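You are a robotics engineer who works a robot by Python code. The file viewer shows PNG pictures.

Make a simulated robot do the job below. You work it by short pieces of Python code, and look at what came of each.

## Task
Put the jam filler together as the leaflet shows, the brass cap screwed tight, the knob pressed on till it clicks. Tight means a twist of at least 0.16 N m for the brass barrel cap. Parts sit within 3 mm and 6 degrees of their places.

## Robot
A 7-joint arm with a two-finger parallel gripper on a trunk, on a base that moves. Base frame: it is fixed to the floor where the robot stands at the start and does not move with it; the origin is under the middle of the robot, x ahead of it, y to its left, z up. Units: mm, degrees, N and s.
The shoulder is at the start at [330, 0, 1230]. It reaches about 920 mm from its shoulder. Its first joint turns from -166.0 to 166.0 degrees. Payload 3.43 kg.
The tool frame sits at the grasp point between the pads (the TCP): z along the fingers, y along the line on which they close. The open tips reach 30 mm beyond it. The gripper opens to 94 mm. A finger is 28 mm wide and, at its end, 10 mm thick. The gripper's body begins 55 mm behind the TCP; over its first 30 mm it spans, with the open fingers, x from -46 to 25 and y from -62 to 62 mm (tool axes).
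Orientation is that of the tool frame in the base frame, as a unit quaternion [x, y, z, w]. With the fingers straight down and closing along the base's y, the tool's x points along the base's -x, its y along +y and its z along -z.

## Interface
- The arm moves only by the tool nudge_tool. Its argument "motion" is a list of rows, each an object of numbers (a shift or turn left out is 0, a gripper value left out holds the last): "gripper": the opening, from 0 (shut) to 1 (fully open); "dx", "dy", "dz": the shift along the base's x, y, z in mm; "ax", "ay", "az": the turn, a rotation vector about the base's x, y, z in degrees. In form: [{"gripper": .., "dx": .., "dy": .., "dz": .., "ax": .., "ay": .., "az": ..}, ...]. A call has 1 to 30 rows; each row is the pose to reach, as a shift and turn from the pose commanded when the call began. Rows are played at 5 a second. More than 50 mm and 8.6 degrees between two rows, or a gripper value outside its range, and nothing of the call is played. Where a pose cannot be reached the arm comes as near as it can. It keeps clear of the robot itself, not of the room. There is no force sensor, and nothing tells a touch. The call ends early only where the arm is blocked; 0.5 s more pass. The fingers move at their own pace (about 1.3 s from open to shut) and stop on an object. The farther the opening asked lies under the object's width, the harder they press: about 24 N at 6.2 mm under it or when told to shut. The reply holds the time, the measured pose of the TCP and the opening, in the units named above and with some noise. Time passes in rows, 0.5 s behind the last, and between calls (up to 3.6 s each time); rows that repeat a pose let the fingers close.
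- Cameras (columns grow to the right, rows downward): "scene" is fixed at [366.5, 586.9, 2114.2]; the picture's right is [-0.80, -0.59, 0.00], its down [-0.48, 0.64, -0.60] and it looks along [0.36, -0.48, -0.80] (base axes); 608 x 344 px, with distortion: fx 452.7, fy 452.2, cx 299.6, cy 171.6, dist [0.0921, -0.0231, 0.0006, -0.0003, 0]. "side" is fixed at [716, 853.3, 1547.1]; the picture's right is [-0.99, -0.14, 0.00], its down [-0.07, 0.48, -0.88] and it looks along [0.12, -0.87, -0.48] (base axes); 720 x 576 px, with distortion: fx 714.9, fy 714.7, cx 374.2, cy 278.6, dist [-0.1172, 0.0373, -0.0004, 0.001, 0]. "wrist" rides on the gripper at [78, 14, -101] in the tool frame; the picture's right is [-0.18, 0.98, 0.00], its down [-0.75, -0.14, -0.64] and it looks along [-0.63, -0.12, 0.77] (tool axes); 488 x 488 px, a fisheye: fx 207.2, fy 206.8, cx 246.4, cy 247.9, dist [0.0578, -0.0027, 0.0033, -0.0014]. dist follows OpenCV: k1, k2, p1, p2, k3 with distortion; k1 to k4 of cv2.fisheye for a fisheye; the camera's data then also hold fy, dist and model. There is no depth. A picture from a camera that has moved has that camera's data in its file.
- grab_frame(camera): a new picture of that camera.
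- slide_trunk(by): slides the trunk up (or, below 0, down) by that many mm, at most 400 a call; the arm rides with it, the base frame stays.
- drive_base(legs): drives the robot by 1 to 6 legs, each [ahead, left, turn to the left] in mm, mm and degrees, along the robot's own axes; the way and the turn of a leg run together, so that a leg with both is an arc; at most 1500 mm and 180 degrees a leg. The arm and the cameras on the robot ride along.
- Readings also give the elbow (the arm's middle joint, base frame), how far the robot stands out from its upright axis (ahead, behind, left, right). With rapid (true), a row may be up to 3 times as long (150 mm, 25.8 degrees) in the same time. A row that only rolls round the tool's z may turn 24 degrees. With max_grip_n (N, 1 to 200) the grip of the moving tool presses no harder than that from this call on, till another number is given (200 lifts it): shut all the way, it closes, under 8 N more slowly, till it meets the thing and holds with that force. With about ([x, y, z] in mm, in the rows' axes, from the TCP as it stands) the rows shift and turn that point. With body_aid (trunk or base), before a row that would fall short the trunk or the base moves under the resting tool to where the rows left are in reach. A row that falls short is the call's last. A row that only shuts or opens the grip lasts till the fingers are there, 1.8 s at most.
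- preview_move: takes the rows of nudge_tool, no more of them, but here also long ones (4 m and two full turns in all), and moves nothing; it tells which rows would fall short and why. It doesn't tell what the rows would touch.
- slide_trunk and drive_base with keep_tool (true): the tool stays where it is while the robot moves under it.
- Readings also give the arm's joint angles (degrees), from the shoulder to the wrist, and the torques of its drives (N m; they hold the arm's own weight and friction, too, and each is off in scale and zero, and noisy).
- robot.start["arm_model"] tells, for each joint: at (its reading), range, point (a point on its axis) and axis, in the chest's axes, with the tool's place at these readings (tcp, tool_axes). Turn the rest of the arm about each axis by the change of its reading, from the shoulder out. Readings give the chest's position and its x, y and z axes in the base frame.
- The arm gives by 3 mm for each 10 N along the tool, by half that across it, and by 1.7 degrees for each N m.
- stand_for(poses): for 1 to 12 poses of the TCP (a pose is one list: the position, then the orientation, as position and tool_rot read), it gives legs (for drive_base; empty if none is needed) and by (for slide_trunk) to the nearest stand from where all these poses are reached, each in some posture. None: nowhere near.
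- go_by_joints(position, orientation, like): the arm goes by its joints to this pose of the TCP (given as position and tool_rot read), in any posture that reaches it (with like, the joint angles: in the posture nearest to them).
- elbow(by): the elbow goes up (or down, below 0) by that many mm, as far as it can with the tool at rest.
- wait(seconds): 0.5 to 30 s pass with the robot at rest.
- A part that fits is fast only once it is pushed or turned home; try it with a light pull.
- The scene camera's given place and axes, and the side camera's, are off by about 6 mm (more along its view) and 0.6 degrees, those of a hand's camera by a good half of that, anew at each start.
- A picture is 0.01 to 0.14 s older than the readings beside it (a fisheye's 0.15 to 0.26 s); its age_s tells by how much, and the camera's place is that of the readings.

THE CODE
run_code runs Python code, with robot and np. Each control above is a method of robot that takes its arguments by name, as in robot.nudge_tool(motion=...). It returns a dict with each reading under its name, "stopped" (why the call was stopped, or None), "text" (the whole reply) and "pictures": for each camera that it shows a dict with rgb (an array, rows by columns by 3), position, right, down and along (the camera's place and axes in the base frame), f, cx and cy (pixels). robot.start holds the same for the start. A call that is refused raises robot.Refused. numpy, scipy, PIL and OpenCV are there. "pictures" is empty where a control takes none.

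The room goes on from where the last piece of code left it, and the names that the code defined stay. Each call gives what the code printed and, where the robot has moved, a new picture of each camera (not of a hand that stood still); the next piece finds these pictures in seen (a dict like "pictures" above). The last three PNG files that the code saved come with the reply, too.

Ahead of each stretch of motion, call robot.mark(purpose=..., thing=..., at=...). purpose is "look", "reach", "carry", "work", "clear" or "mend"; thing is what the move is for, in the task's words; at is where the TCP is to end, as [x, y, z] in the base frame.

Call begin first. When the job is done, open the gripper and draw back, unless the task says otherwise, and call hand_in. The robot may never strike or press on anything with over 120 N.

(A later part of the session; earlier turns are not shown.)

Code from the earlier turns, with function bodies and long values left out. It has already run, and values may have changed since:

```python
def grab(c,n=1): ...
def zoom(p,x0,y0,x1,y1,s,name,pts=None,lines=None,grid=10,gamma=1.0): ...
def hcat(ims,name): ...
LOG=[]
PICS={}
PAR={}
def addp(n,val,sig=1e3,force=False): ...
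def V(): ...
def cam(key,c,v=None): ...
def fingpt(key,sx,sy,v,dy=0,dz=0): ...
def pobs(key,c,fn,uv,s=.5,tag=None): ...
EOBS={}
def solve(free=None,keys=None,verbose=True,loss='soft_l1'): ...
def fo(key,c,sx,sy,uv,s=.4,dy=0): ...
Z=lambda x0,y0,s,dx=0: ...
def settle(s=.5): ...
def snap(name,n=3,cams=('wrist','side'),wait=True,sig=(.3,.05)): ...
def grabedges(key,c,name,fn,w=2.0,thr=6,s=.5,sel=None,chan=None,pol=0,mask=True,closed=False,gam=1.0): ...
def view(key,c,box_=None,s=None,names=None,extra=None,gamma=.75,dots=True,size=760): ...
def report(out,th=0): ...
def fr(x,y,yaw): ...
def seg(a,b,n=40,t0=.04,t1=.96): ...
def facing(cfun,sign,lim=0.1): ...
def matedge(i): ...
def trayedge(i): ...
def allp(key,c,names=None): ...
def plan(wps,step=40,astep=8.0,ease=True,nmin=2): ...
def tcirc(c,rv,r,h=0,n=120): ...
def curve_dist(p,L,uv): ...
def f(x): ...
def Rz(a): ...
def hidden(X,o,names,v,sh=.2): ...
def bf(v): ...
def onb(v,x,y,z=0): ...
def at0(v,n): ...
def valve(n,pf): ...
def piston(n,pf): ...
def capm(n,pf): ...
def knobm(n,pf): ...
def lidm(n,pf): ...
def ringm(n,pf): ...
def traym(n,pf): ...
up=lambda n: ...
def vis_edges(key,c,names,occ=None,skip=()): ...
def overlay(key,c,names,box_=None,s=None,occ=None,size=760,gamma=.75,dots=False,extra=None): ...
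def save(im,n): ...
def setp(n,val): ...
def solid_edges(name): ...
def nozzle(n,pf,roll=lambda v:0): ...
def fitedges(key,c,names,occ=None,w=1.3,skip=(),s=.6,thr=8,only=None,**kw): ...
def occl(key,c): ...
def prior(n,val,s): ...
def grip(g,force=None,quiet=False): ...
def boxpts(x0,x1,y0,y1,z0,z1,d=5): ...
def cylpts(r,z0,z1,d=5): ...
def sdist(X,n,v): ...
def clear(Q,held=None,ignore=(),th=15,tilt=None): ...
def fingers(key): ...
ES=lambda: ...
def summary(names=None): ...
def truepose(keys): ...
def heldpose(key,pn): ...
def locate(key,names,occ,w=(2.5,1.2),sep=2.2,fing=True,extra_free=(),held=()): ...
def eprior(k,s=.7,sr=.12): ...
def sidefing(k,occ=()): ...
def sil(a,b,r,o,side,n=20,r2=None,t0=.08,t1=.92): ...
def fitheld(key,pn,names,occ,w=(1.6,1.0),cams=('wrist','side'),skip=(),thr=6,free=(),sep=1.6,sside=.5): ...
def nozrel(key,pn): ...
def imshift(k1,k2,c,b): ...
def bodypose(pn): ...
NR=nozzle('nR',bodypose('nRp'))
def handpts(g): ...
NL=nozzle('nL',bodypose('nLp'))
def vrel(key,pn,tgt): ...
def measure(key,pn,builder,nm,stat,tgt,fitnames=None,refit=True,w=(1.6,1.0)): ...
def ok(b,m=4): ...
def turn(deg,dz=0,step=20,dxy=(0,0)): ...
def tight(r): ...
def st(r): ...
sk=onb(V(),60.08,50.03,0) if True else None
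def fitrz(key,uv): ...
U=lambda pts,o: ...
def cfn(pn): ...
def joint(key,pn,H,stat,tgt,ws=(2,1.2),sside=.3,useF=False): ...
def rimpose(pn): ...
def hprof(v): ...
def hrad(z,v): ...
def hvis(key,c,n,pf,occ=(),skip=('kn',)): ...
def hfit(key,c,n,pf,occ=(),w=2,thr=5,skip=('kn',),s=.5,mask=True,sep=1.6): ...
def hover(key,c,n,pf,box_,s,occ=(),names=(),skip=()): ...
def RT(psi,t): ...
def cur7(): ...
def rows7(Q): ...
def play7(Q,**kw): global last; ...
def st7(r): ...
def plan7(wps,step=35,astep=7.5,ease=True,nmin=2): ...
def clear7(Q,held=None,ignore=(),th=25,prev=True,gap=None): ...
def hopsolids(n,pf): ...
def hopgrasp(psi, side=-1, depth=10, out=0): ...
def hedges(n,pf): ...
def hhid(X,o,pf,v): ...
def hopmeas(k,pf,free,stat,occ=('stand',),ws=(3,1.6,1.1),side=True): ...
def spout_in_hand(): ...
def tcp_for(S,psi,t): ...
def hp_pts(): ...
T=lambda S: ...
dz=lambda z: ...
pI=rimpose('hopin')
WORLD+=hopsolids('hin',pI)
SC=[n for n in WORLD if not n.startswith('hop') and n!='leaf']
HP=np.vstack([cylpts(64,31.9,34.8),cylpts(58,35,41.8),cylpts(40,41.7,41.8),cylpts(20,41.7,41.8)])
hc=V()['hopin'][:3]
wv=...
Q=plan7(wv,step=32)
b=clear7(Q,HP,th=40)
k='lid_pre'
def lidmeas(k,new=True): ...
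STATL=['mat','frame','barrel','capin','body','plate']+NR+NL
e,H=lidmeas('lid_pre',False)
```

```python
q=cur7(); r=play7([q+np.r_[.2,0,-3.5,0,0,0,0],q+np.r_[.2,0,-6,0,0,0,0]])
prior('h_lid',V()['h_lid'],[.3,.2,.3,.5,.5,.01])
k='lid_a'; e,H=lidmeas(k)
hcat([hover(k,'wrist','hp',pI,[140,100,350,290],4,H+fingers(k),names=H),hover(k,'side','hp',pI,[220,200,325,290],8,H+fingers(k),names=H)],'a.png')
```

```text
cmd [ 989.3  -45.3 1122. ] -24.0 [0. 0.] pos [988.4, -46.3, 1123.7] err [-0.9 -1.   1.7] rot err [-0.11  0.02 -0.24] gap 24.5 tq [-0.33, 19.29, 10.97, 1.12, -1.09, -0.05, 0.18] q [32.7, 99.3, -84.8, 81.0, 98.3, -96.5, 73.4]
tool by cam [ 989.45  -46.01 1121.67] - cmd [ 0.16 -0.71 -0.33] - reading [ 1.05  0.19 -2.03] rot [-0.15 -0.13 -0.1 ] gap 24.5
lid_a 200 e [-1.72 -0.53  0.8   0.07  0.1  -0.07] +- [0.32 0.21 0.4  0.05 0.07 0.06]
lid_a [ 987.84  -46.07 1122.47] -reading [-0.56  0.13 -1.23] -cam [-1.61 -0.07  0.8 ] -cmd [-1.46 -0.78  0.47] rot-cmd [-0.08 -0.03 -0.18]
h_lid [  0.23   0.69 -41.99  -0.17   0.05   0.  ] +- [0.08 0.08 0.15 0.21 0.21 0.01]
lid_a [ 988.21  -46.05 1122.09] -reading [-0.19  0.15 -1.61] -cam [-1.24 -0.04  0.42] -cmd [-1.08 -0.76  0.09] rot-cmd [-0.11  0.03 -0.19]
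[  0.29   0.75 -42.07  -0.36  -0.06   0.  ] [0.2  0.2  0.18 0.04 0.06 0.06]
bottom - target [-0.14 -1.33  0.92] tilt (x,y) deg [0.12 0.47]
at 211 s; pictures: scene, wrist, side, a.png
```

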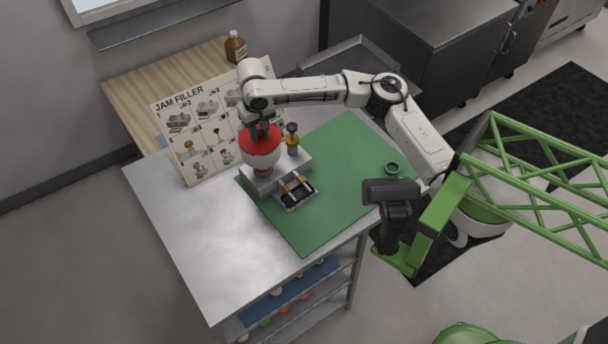

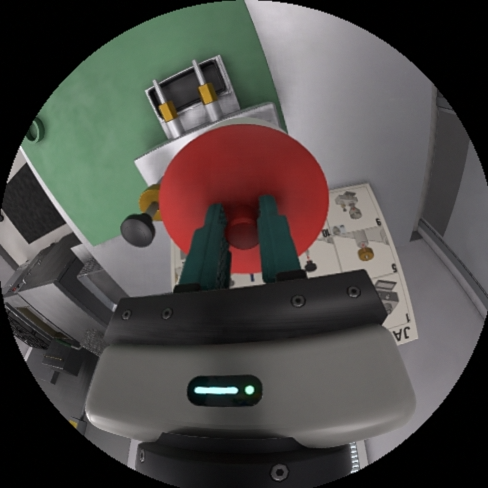

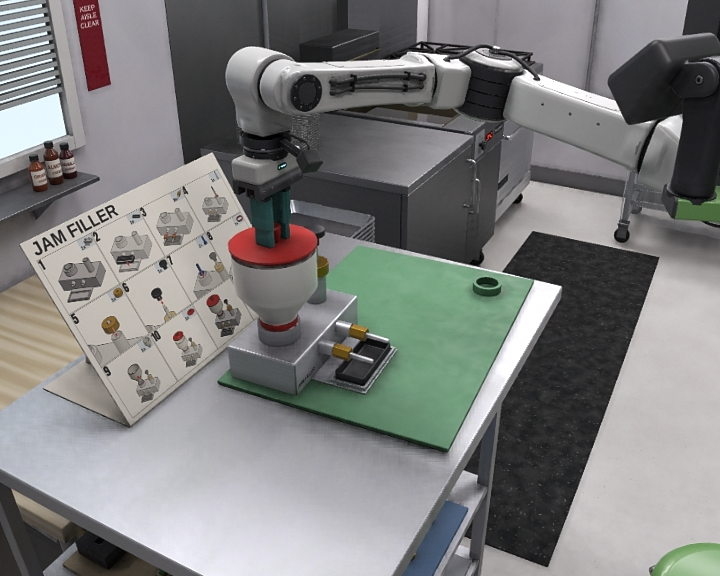

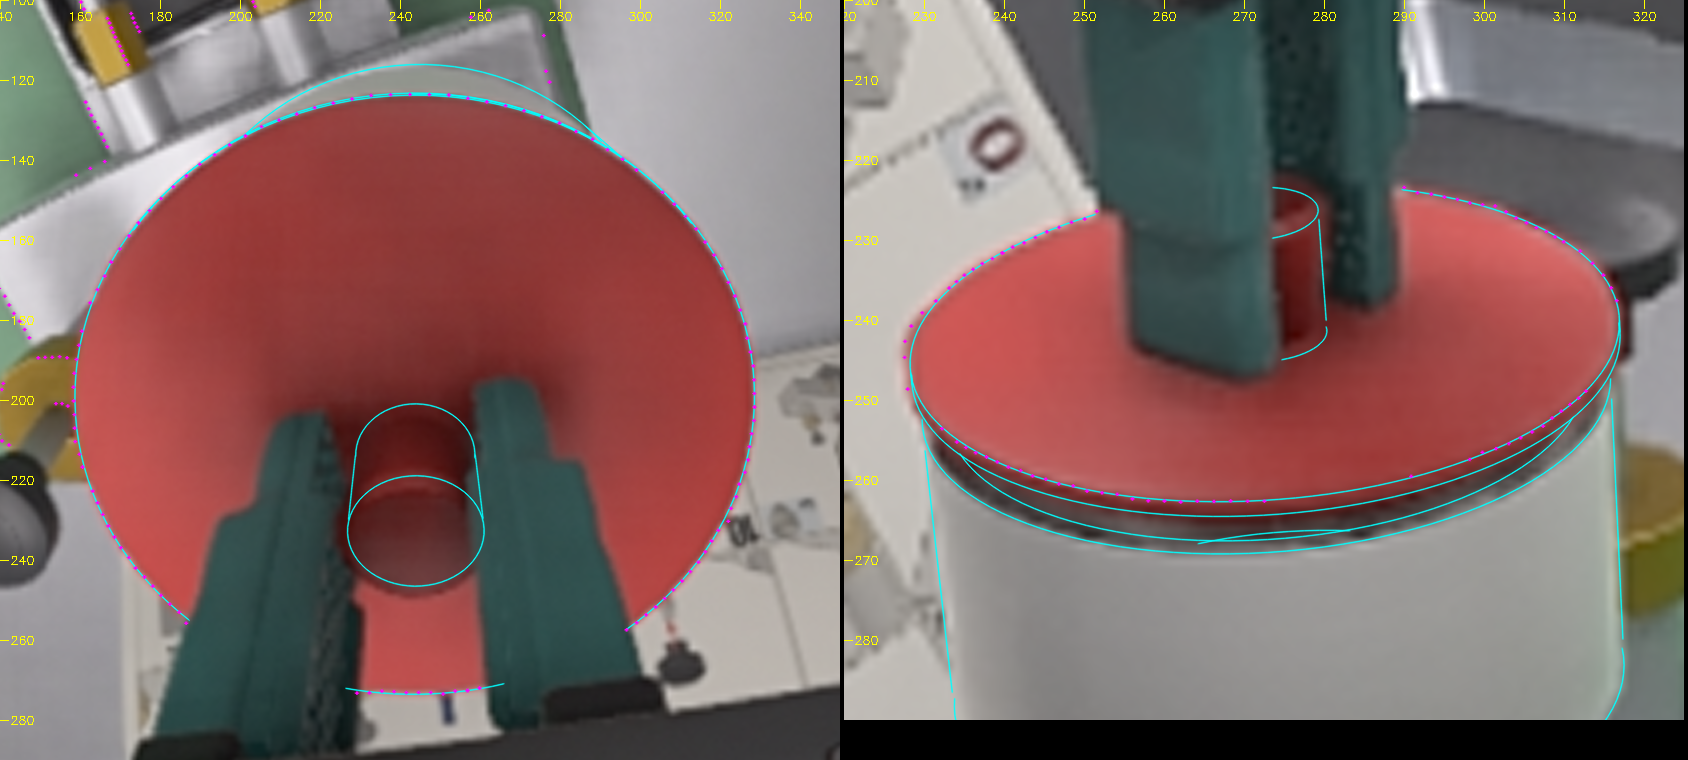

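```python
q=cur7(); r=play7([q+np.r_[0,1.2,-z,0,0,0,0] for z in(.4,2,4.5,7.5)])
prior('h_lid',V()['h_lid'],[.5,.3,.8,2,2,.01])
k='lid_b'; e,H=lidmeas(k); st7(LOG[-1][1])
hcat([hover(k,'wrist','hp',pI,[140,100,350,290],4,H+fingers(k),names=H),hover(k,'side','hp',pI,[220,200,325,290],8,H+fingers(k),names=H)],'a.png')
save(zoom(PICS[k]['side'],220,215,325,290,10,None,gamma=.8),'b.png')
```

```text
cmd [ 989.3  -44.1 1114.5] -24.0 [0. 0.] pos [989.1, -45.4, 1114.4] err [-0.2 -1.3 -0.1] rot err [-0.11  0.02 -0.24] gap 24.5 tq [0.16, 19.13, 10.41, 1.41, -1.06, 0.02, 0.33] q [32.5, 98.6, -85.2, 81.1, 97.6, -96.0, 73.5]
tool by cam [ 988.48  -44.54 1114.63] - cmd [-0.82 -0.44  0.13] - reading [-0.62  0.86  0.23] rot [-0.1  -0.04 -0.11] gap 24.5
lid_b 215 e [-0.13 -0.45 -0.71 -0.06  0.03 -0.01] +- [0.29 0.2  0.37 0.05 0.07 0.06]
lid_b [ 988.45  -44.53 1113.91] -reading [-0.65  0.87 -0.49] -cam [-0.02  0.01 -0.71] -cmd [-0.84 -0.43 -0.59] rot-cmd [-0.16 -0.01 -0.13]
h_lid [  0.25   0.67 -41.93  -0.18  -0.07   0.  ] +- [0.08 0.08 0.17 0.24 0.25 0.01]
lid_b [ 988.29  -44.46 1113.86] -reading [-0.81  0.94 -0.54] -cam [-0.19  0.08 -0.77] -cmd [-1.01 -0.36 -0.64] rot-cmd [-0.18 -0.06 -0.12]
[  0.34   0.63 -42.18  -0.06  -0.75   0.  ] [0.2  0.19 0.2  0.04 0.06 0.06]
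bottom - target [-0.    0.08 -7.43] tilt (x,y) deg [-0.71  0.54]
cmd [ 989.3  -44.1 1114.5] -24.0 [0. 0.] pos [989.1, -45.4, 1114.4] err [-0.2 -1.3 -0.1] rot err [-0.11  0.02 -0.24] gap 24.5 tq [-1.17, 19.58, 11.07, 0.7, -0.98, -0.04, 0.2] q [32.5, 98.6, -85.2, 81.1, 97.6, -96.0, 73.5]
at 213 s; pictures: scene, wrist, side, a.png, b.png
```

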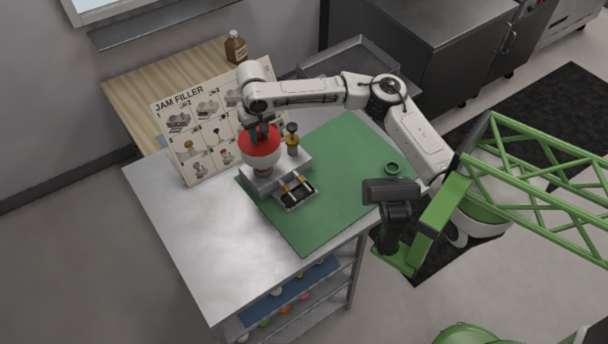

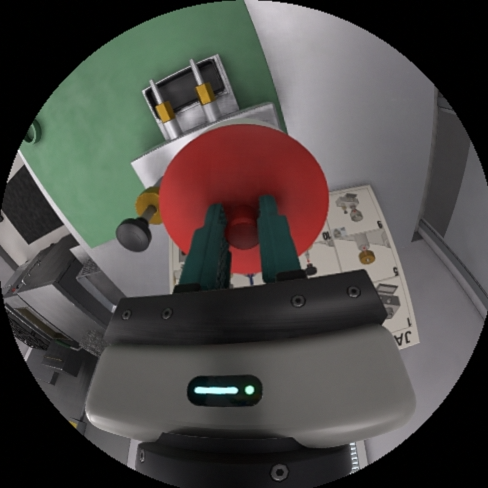

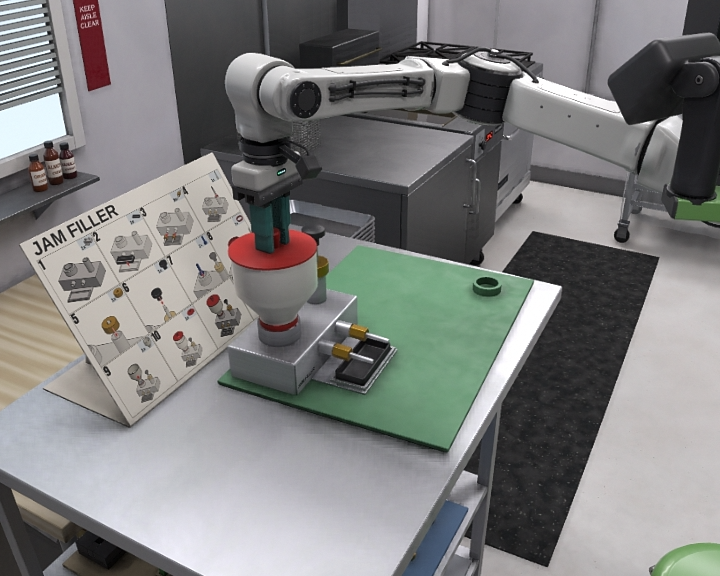

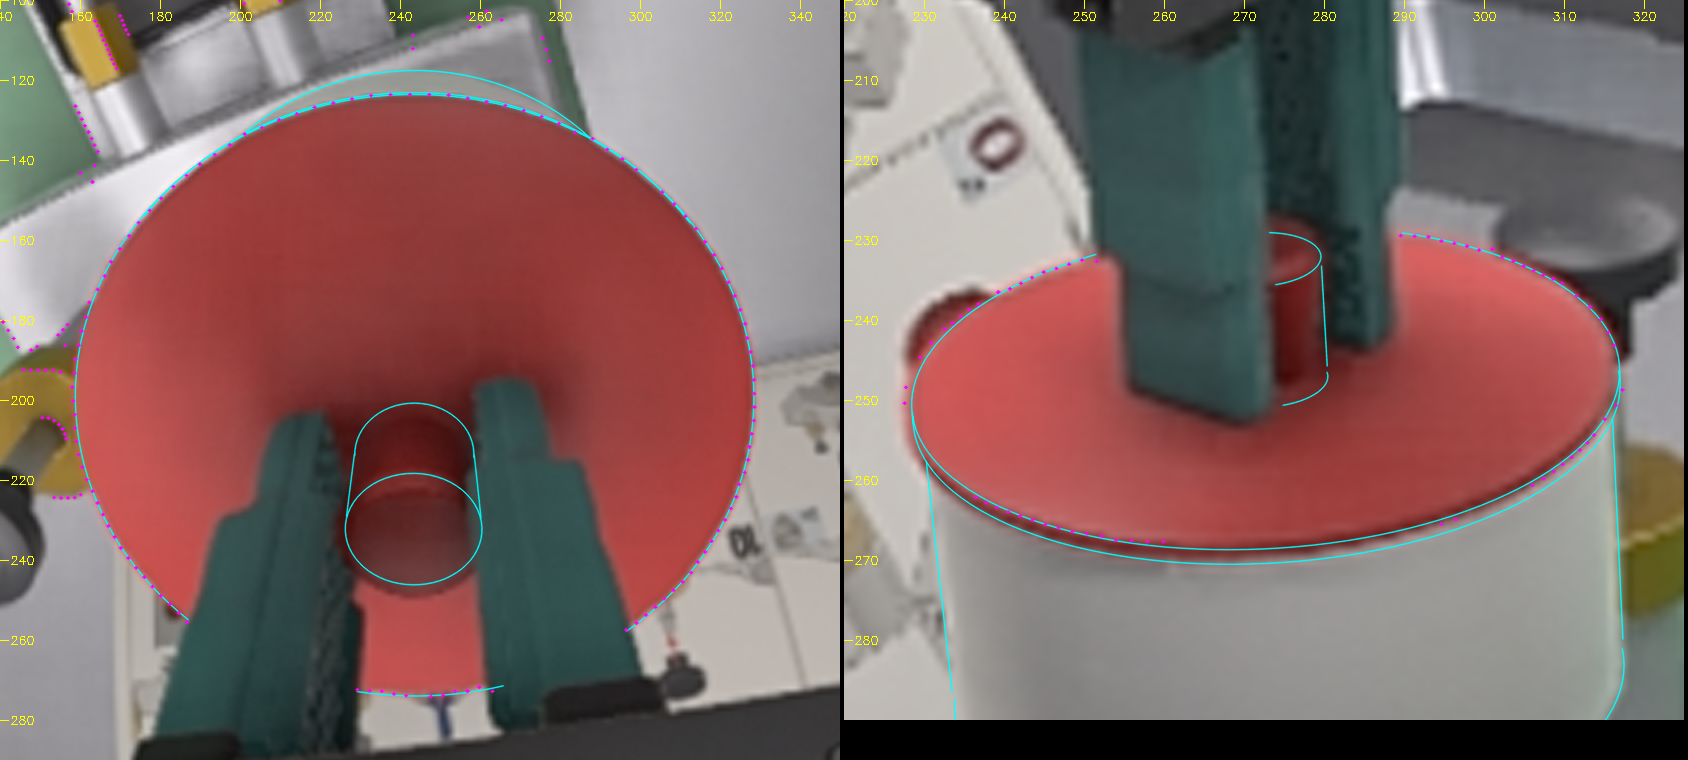

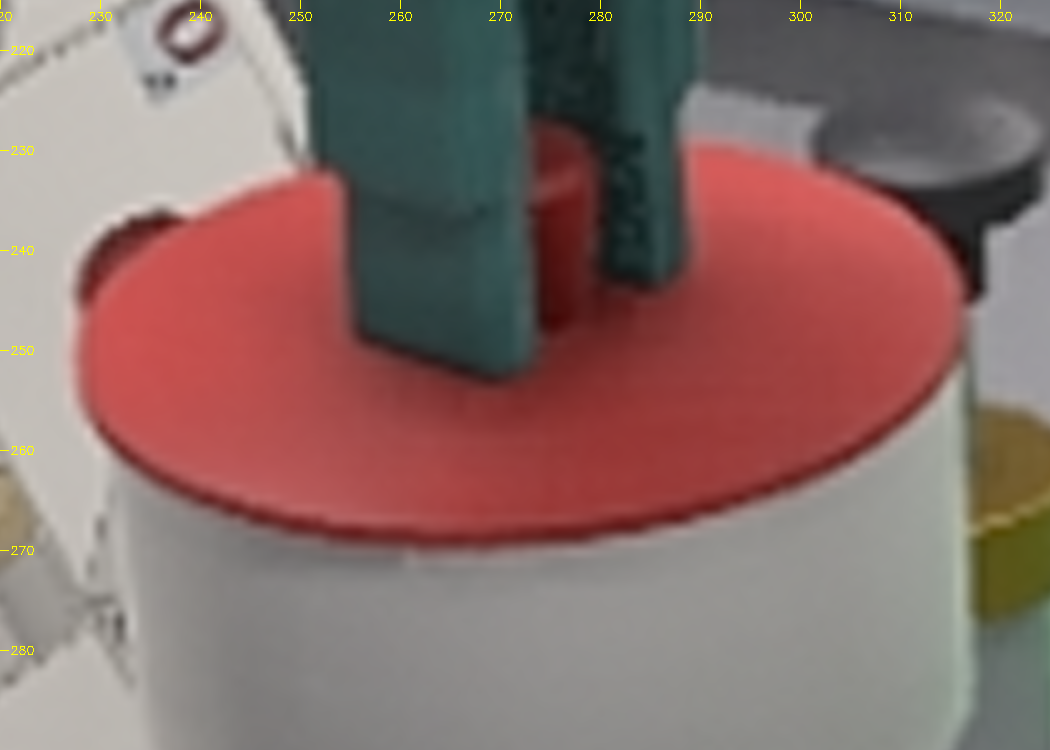

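```python
robot.mark(purpose='work',thing='lid',at=[988.8,-44.6,1112.5])
q=cur7(); r=play7([q+np.r_[0,0,-z,0,0,0,0] for z in(1.5,3,4.5)])
r=play7([q+np.r_[0,0,-z,0,0,0,0] for z in(6.5,8.5)])
prior('h_lid',V()['h_lid'],[.5,.3,1.5,2,2,.01])
k='lid_c'; e,H=lidmeas(k); st7(LOG[-1][1])
print(imshift('lid_b',k,'side',[280,255,320,275]),imshift('lid_b',k,'side',[250,305,305,335]))
hcat([zoom(PICS[kk]['side'],220,215,325,350,7,None,gamma=.8) for kk in('lid_b',k)],'c.png')
```

```text
cmd [ 989.3  -44.1 1110. ] -24.0 [0. 0.] pos [989.1, -45.1, 1114.1] err [-0.2 -1.   4.1] rot err [-0.14 -0.09 -0.24] gap 24.5 tq [-0.36, 14.62, 7.61, 0.97, -0.74, 0.18, 0.2] q [32.5, 98.4, -85.2, 81.1, 97.4, -96.0, 73.6]
cmd [ 989.3  -44.1 1106. ] -24.0 [0. 0.] pos [989.1, -45.1, 1114.1] err [-0.2 -1.   8.1] rot err [-0.07 -0.34 -0.24] gap 24.5 tq [-1.02, 12.43, 5.69, 1.63, -0.38, 0.35, 0.21] q [32.5, 98.4, -85.1, 81.2, 97.2, -96.0, 73.6]
tool by cam [ 990.6   -43.15 1113.94] - cmd [1.3  0.95 7.94] - reading [ 1.4   1.95 -0.16] rot [-0.2  -0.42 -0.06] gap 24.5
lid_c 225 e [-2.17 -1.39  0.07 -0.03  0.16 -0.09] +- [0.29 0.2  0.37 0.05 0.07 0.06]
lid_c [ 988.54  -44.08 1114.01] -reading [-0.66  1.02 -0.09] -cam [-2.06 -0.93  0.07] -cmd [-0.76  0.01  8.01] rot-cmd [-0.23 -0.27 -0.15]
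h_lid [  0.08   0.66 -41.96  -0.26   0.23   0.  ] +- [0.08 0.08 0.17 0.24 0.24 0.01]
lid_c [ 988.59  -44.02 1113.81] -reading [-0.61  1.08 -0.29] -cam [-2.01 -0.88 -0.13] -cmd [-0.71  0.07  7.81] rot-cmd [-0.26 -0.27 -0.15]
[  0.15   0.63 -42.16  -0.14  -0.2    0.  ] [0.22 0.2  0.2  0.04 0.06 0.06]
bottom - target [ 0.28  0.54 -7.46] tilt (x,y) deg [-0.4   0.46]
cmd [ 989.3  -44.1 1106. ] -24.0 [0. 0.] pos [989.2, -45.1, 1114.1] err [-0.1 -1.   8.1] rot err [-0.18 -0.31 -0.24] gap 24.5 tq [-0.67, 12.43, 3.98, 1.23, -0.27, 0.31, 0.18] q [32.5, 98.3, -85.1, 81.2, 97.2, -96.0, 73.6]
[-0.14  0.22] [-0.02  0.12]
at 214 s; pictures: scene, wrist, side, c.png
```

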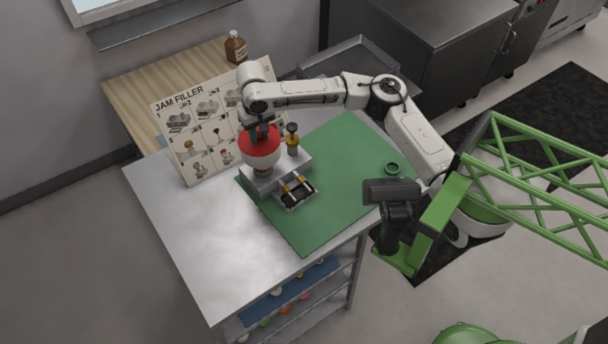

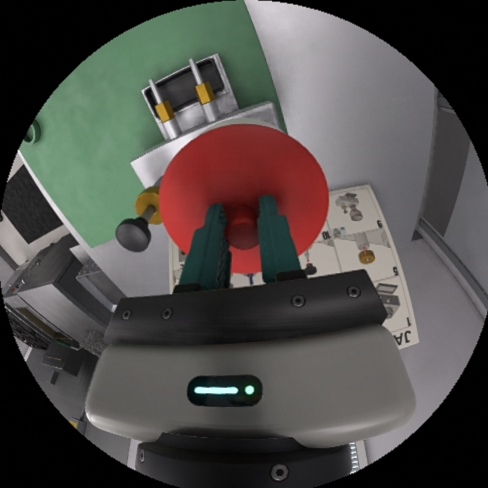

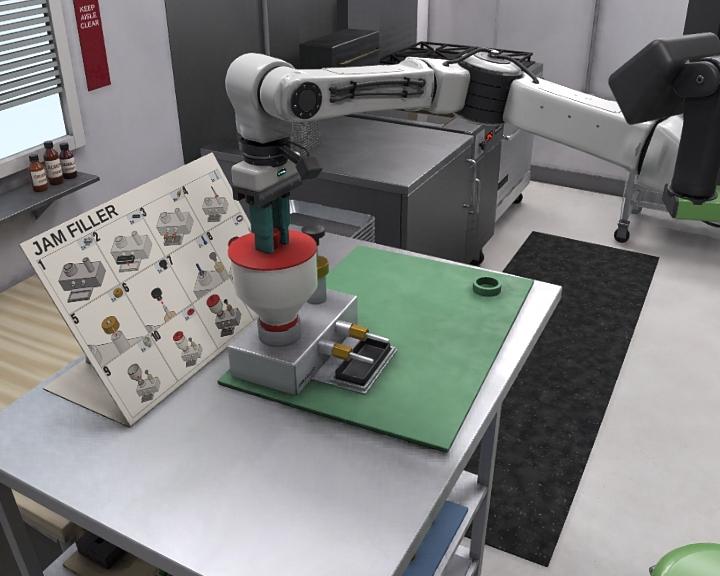

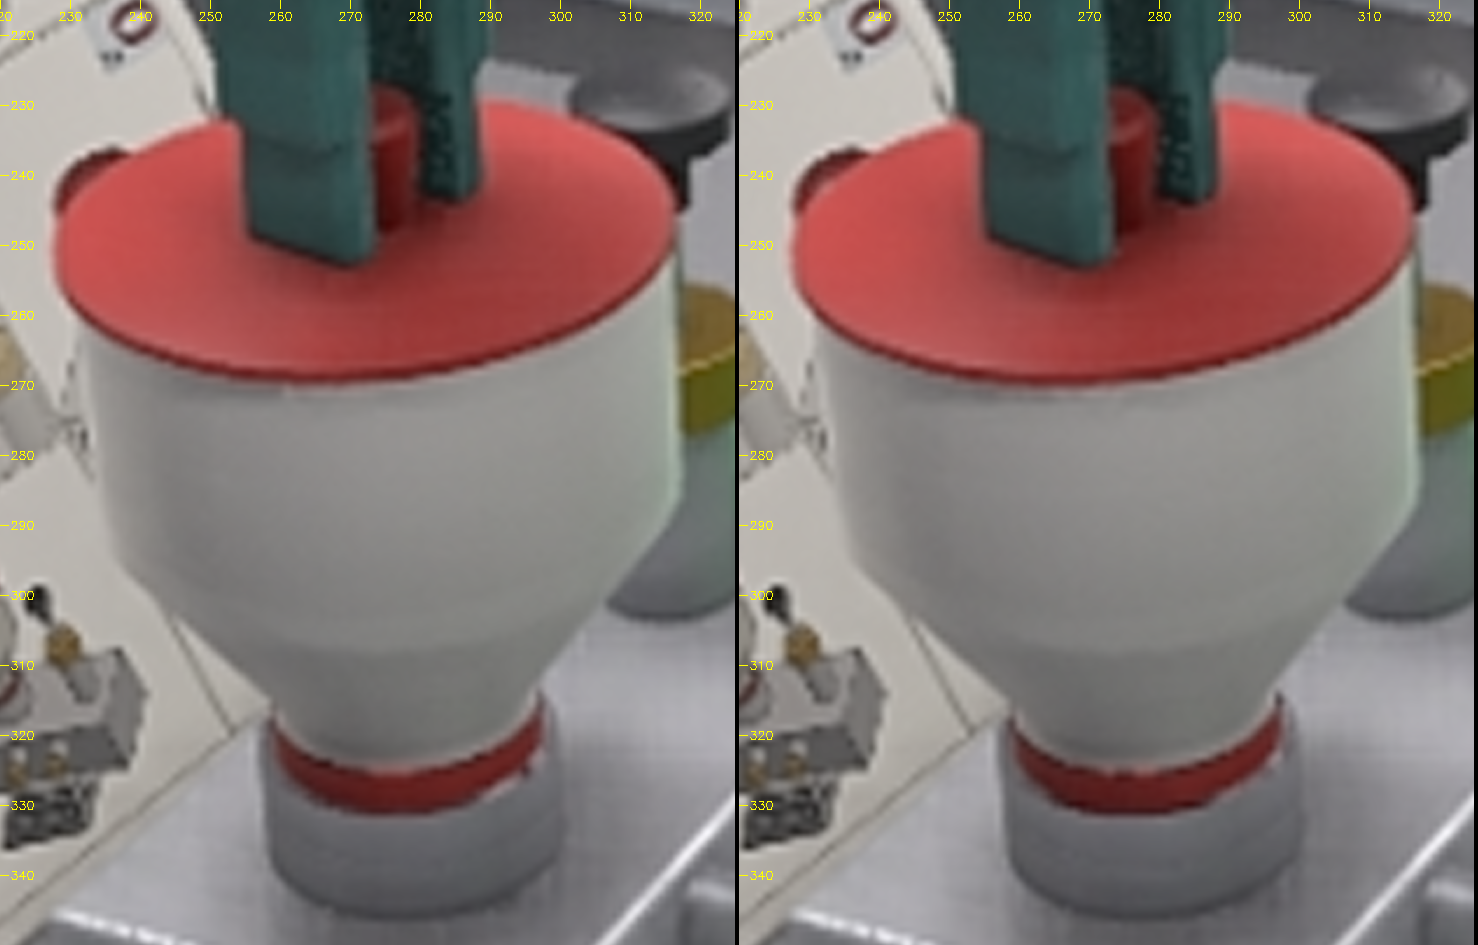

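```python
addp('lidin',[60.08,50.03,201.3,0,0,0],[3,3,2,2,2,.01],force=True); LI=lidm('lidin',bodypose('lidin')); WORLD+=LI; SC=[n for n in WORLD if not n.startswith('hop') and n!='leaf']
robot.mark(purpose='clear',thing='lid',at=[850,-20,1175])
r=play7([[989.0,-44.4,1111,-24,0,0,0],[989.0,-44.4,1114,-24,0,0,0],[989.0,-44.4,1114,-24,50,0,0]])
wv=[([984,-42.5,1150],-24,50),([935,-30,1172],-24,70),([850,-20,1175],-24,70)]
Q=plan7(wv,step=36); b=clear7(Q,th=30); ok(b,5)
r=play7(Q)
k='final'; d=snap(k,sig=(1,.12),n=6); eprior(k); PICS[k]['scene']=grab('scene',6)
locate(k,['mat','frame','barrel','capin','body','plate','boss'],SC+fingers(k))
save(zoom(PICS[k]['side'],215,205,420,410,5.5,None,gamma=.85,grid=0),'a.png')
save(overlay(k,'wrist',NR+NL+['trayS','frame','portL','portR'],None,occ=SC+fingers(k),size=1000),'b.png')
```

```text
cmd [ 989.   -44.4 1114. ] -24.0 [0. 0.] pos [988.6, -43.8, 1113.5] err [-0.4  0.6 -0.5] rot err [ 0.14  0.09 -0.24] gap 49.6 tq [-0.11, 18.21, 9.94, 0.85, -0.93, -0.09, 0.23] q [32.6, 98.2, -84.8, 81.1, 97.5, -96.2, 73.5]
rows 7 clearance: hand-lidinD 6.7@0.2, hand-lidinK 13.2@0.2, hand-hinA 21.3@0.2
every row is in reach
cmd [ 850.  -20. 1175.] -24.0 [0. 0.] pos [848.5, -21.6, 1173.3] err [-1.5 -1.6 -1.7] rot err [ 0.22 -0.05 -0.24] gap 69.5 tq [-1.14, 14.81, 9.96, -1.09, -0.87, -0.18, 0.14] q [46.2, 104.3, -75.7, 113.1, 108.9, -96.8, 94.1]
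tool by cam [ 850.25  -19.87 1173.57] - cmd [ 0.25  0.13 -1.43] - reading [1.35 1.93 0.37] rot [ 0.31 -0.01 -0.09] gap 69.5
final 344 e [ 0.02 -0.55 -0.5  -0.22 -0.   -0.19] +- [0.39 0.31 0.26 0.04 0.07 0.04]
final [ 850.38  -19.96 1173.07] -reading [ 1.48  1.84 -0.13] -cam [ 0.13 -0.09 -0.5 ] -cmd [ 0.38  0.04 -1.93] rot-cmd [ 0.09 -0.02 -0.28]
at 218 s; pictures: scene, wrist, side, a.png, b.png
```

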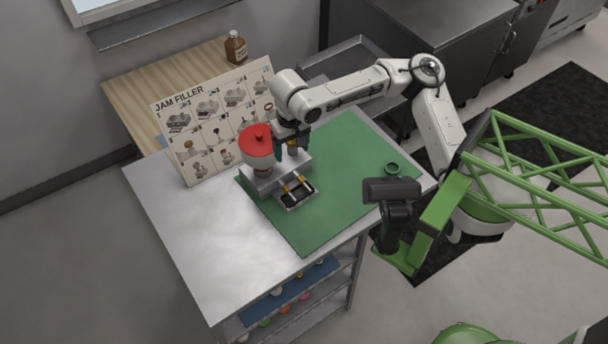

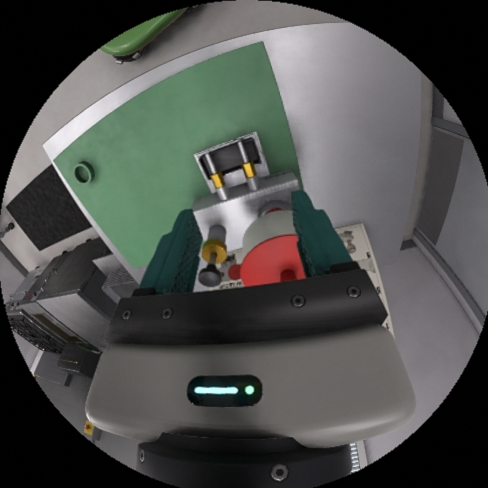

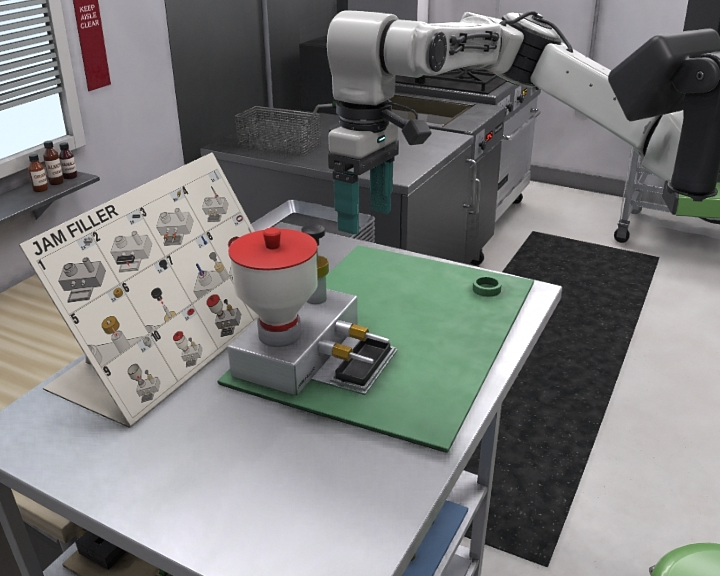

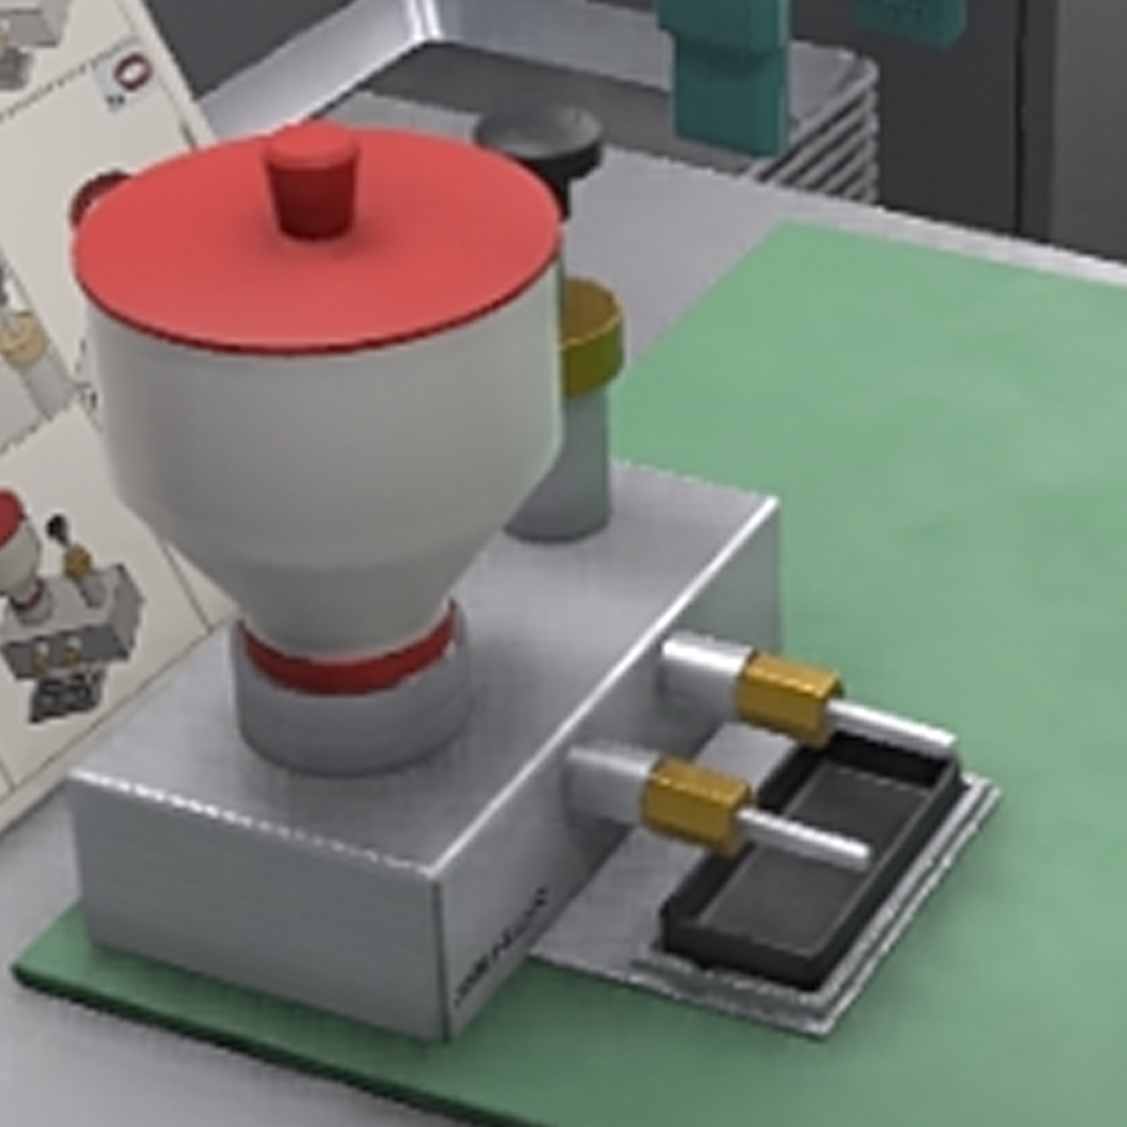

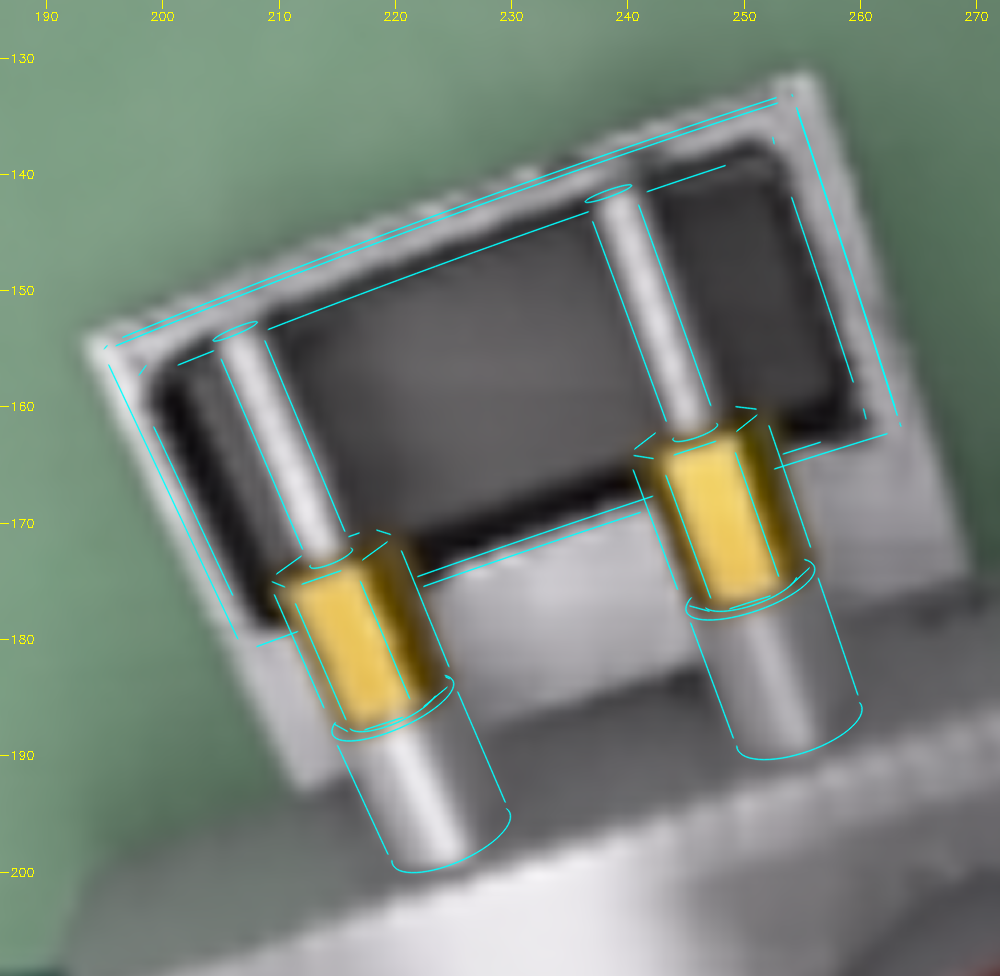

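```python
k='final'
for nm,b,k0 in(('nozzle L',[330,340,376,364],'pist_pre'),('nozzle R',[348,321,392,345],'pist_pre'),('tray',[335,362,385,388],'pist_pre'),('knob',[303,224,326,234],'valve_at'),('cap',[319,255,330,279],'knob_hi'),('stand',[470,283,503,298],'hop_up')):
    print(nm,imshift(k0,k,'side',b).round(2))
for w in(2,1.2):
    for c in('side','wrist','scene'): fitedges(k,c,['lidinD'],SC+fingers(k),w=w,skip=('.c1','.s'),sep=.1,mask=(c=='wrist'))
    for c in('side',): hfit(k,c,'hp',pI,['ringin','lidinD'],w=w,skip=('kn','ik','ho','bot','sp','ro','ri'))
    solve(free=['lidin','hopin'],keys=[k],verbose=(w==1.2))
print('socket axis',sk[:2],'lid centre',bodypose('lidin')(V())[0])
hcat([hover(k,'side','hp',pI,[220,215,335,350],7,['ringin','lidinD'],names=['lidinD','boss']),zoom(PICS[k]['scene'],225,110,330,220,8,None,grid=0)],'c.png')
```

```text
nozzle L [-0.03  0.02]
nozzle R [-0.01 -0.08]
tray [-0.77  0.71]
knob [ 0.02 -0.24]
cap [-0.46 -0.12]
stand [ 0.11 -0.19]
hopin [ 989.03  -45.2  1078.37   -0.4    -0.11] +- [0.41 1.22 0.85 0.68 0.32]
lidin [ 59.32  49.88 200.94  -0.32  -1.47  -0.  ] +- [0.31 0.31 0.25 0.16 0.16 0.01]
socket axis [988.76 -45.17] lid centre [ 987.99  -45.11 1071.4 ]
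at 218 s; pictures: c.png
```

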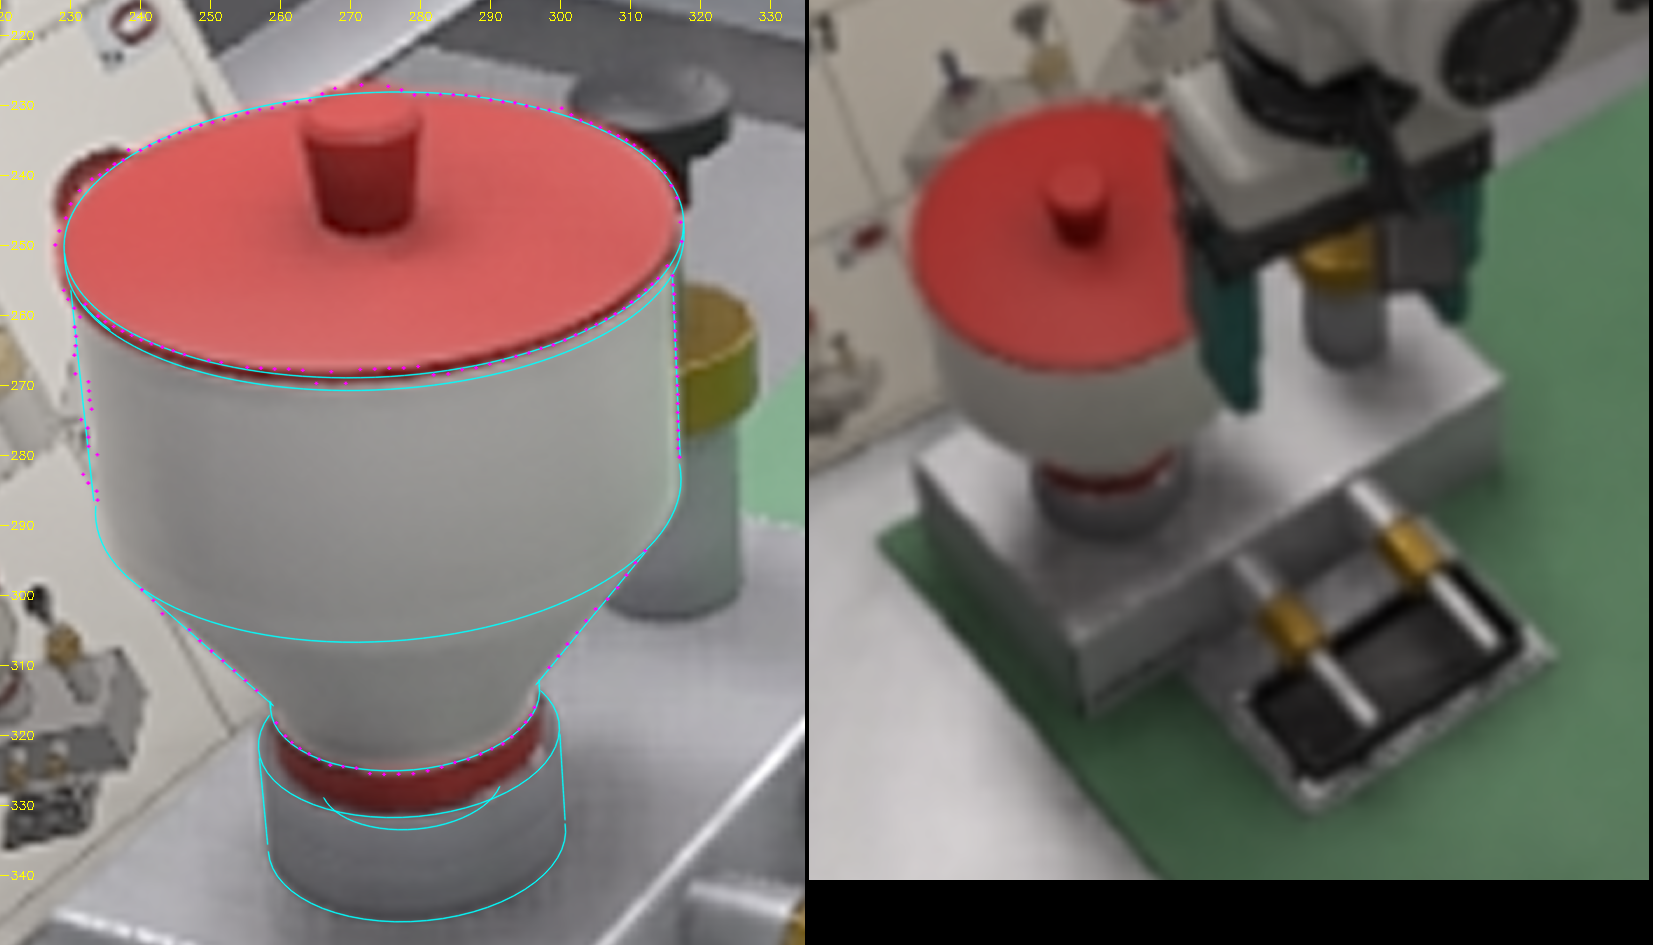

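```python
hcat([overlay(kk,'side',['trayS','frame'],[325,330,402,395],8,occ=SC) for kk in('pist_pre','final')],'a.png')
hcat([zoom(PICS[kk]['side'],325,330,402,395,8,None,gamma=.7) for kk in('pist_pre','final')],'b.png')
for k0 in('n1_b','pist_pre','cap_h','knob_f','hop_c'): print(k0,imshift(k0,'final','side',[326,332,400,394]).round(2))
```

```text
n1_b [-0.12  0.23]
pist_pre [-0.2   0.05]
cap_h [-0.27 -0.09]
knob_f [-0.27 -0.03]
hop_c [-0.02  0.02]
at 218 s; pictures: a.png, b.png
```

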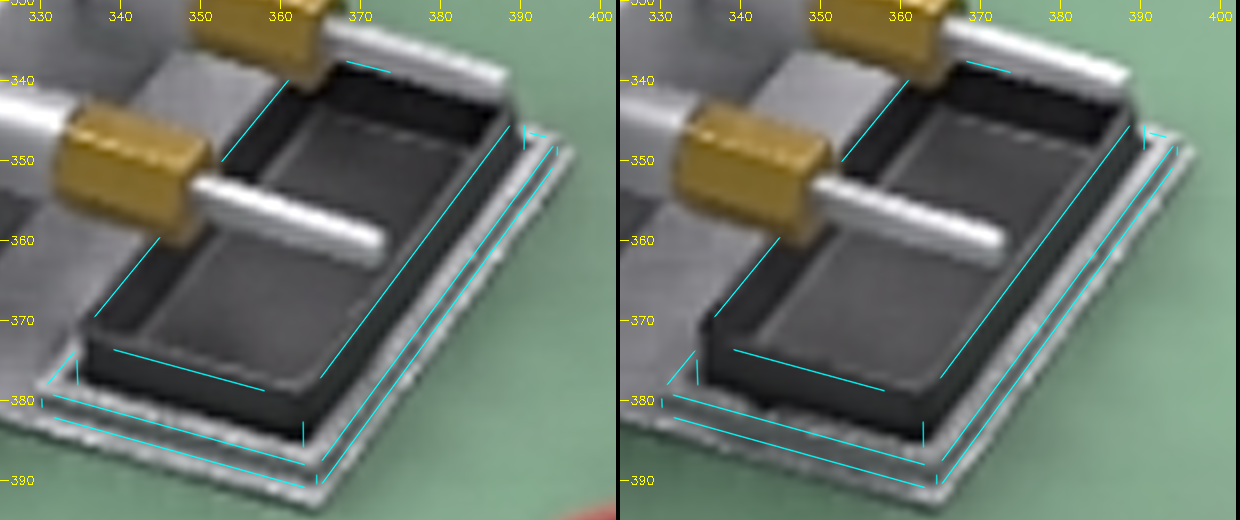

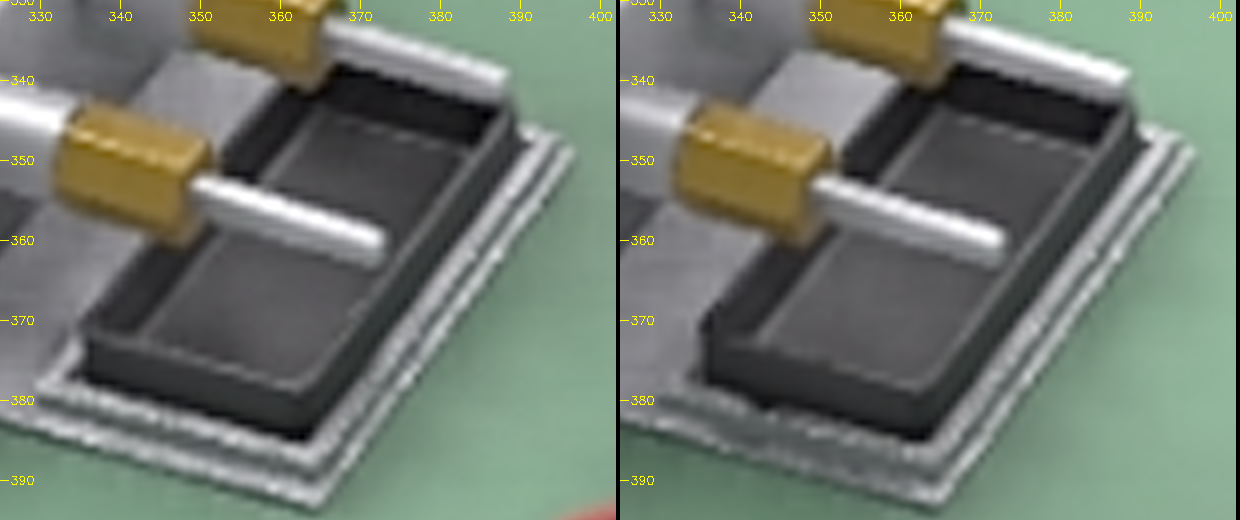

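Request:
hand_in()

```text
Handed in.
```

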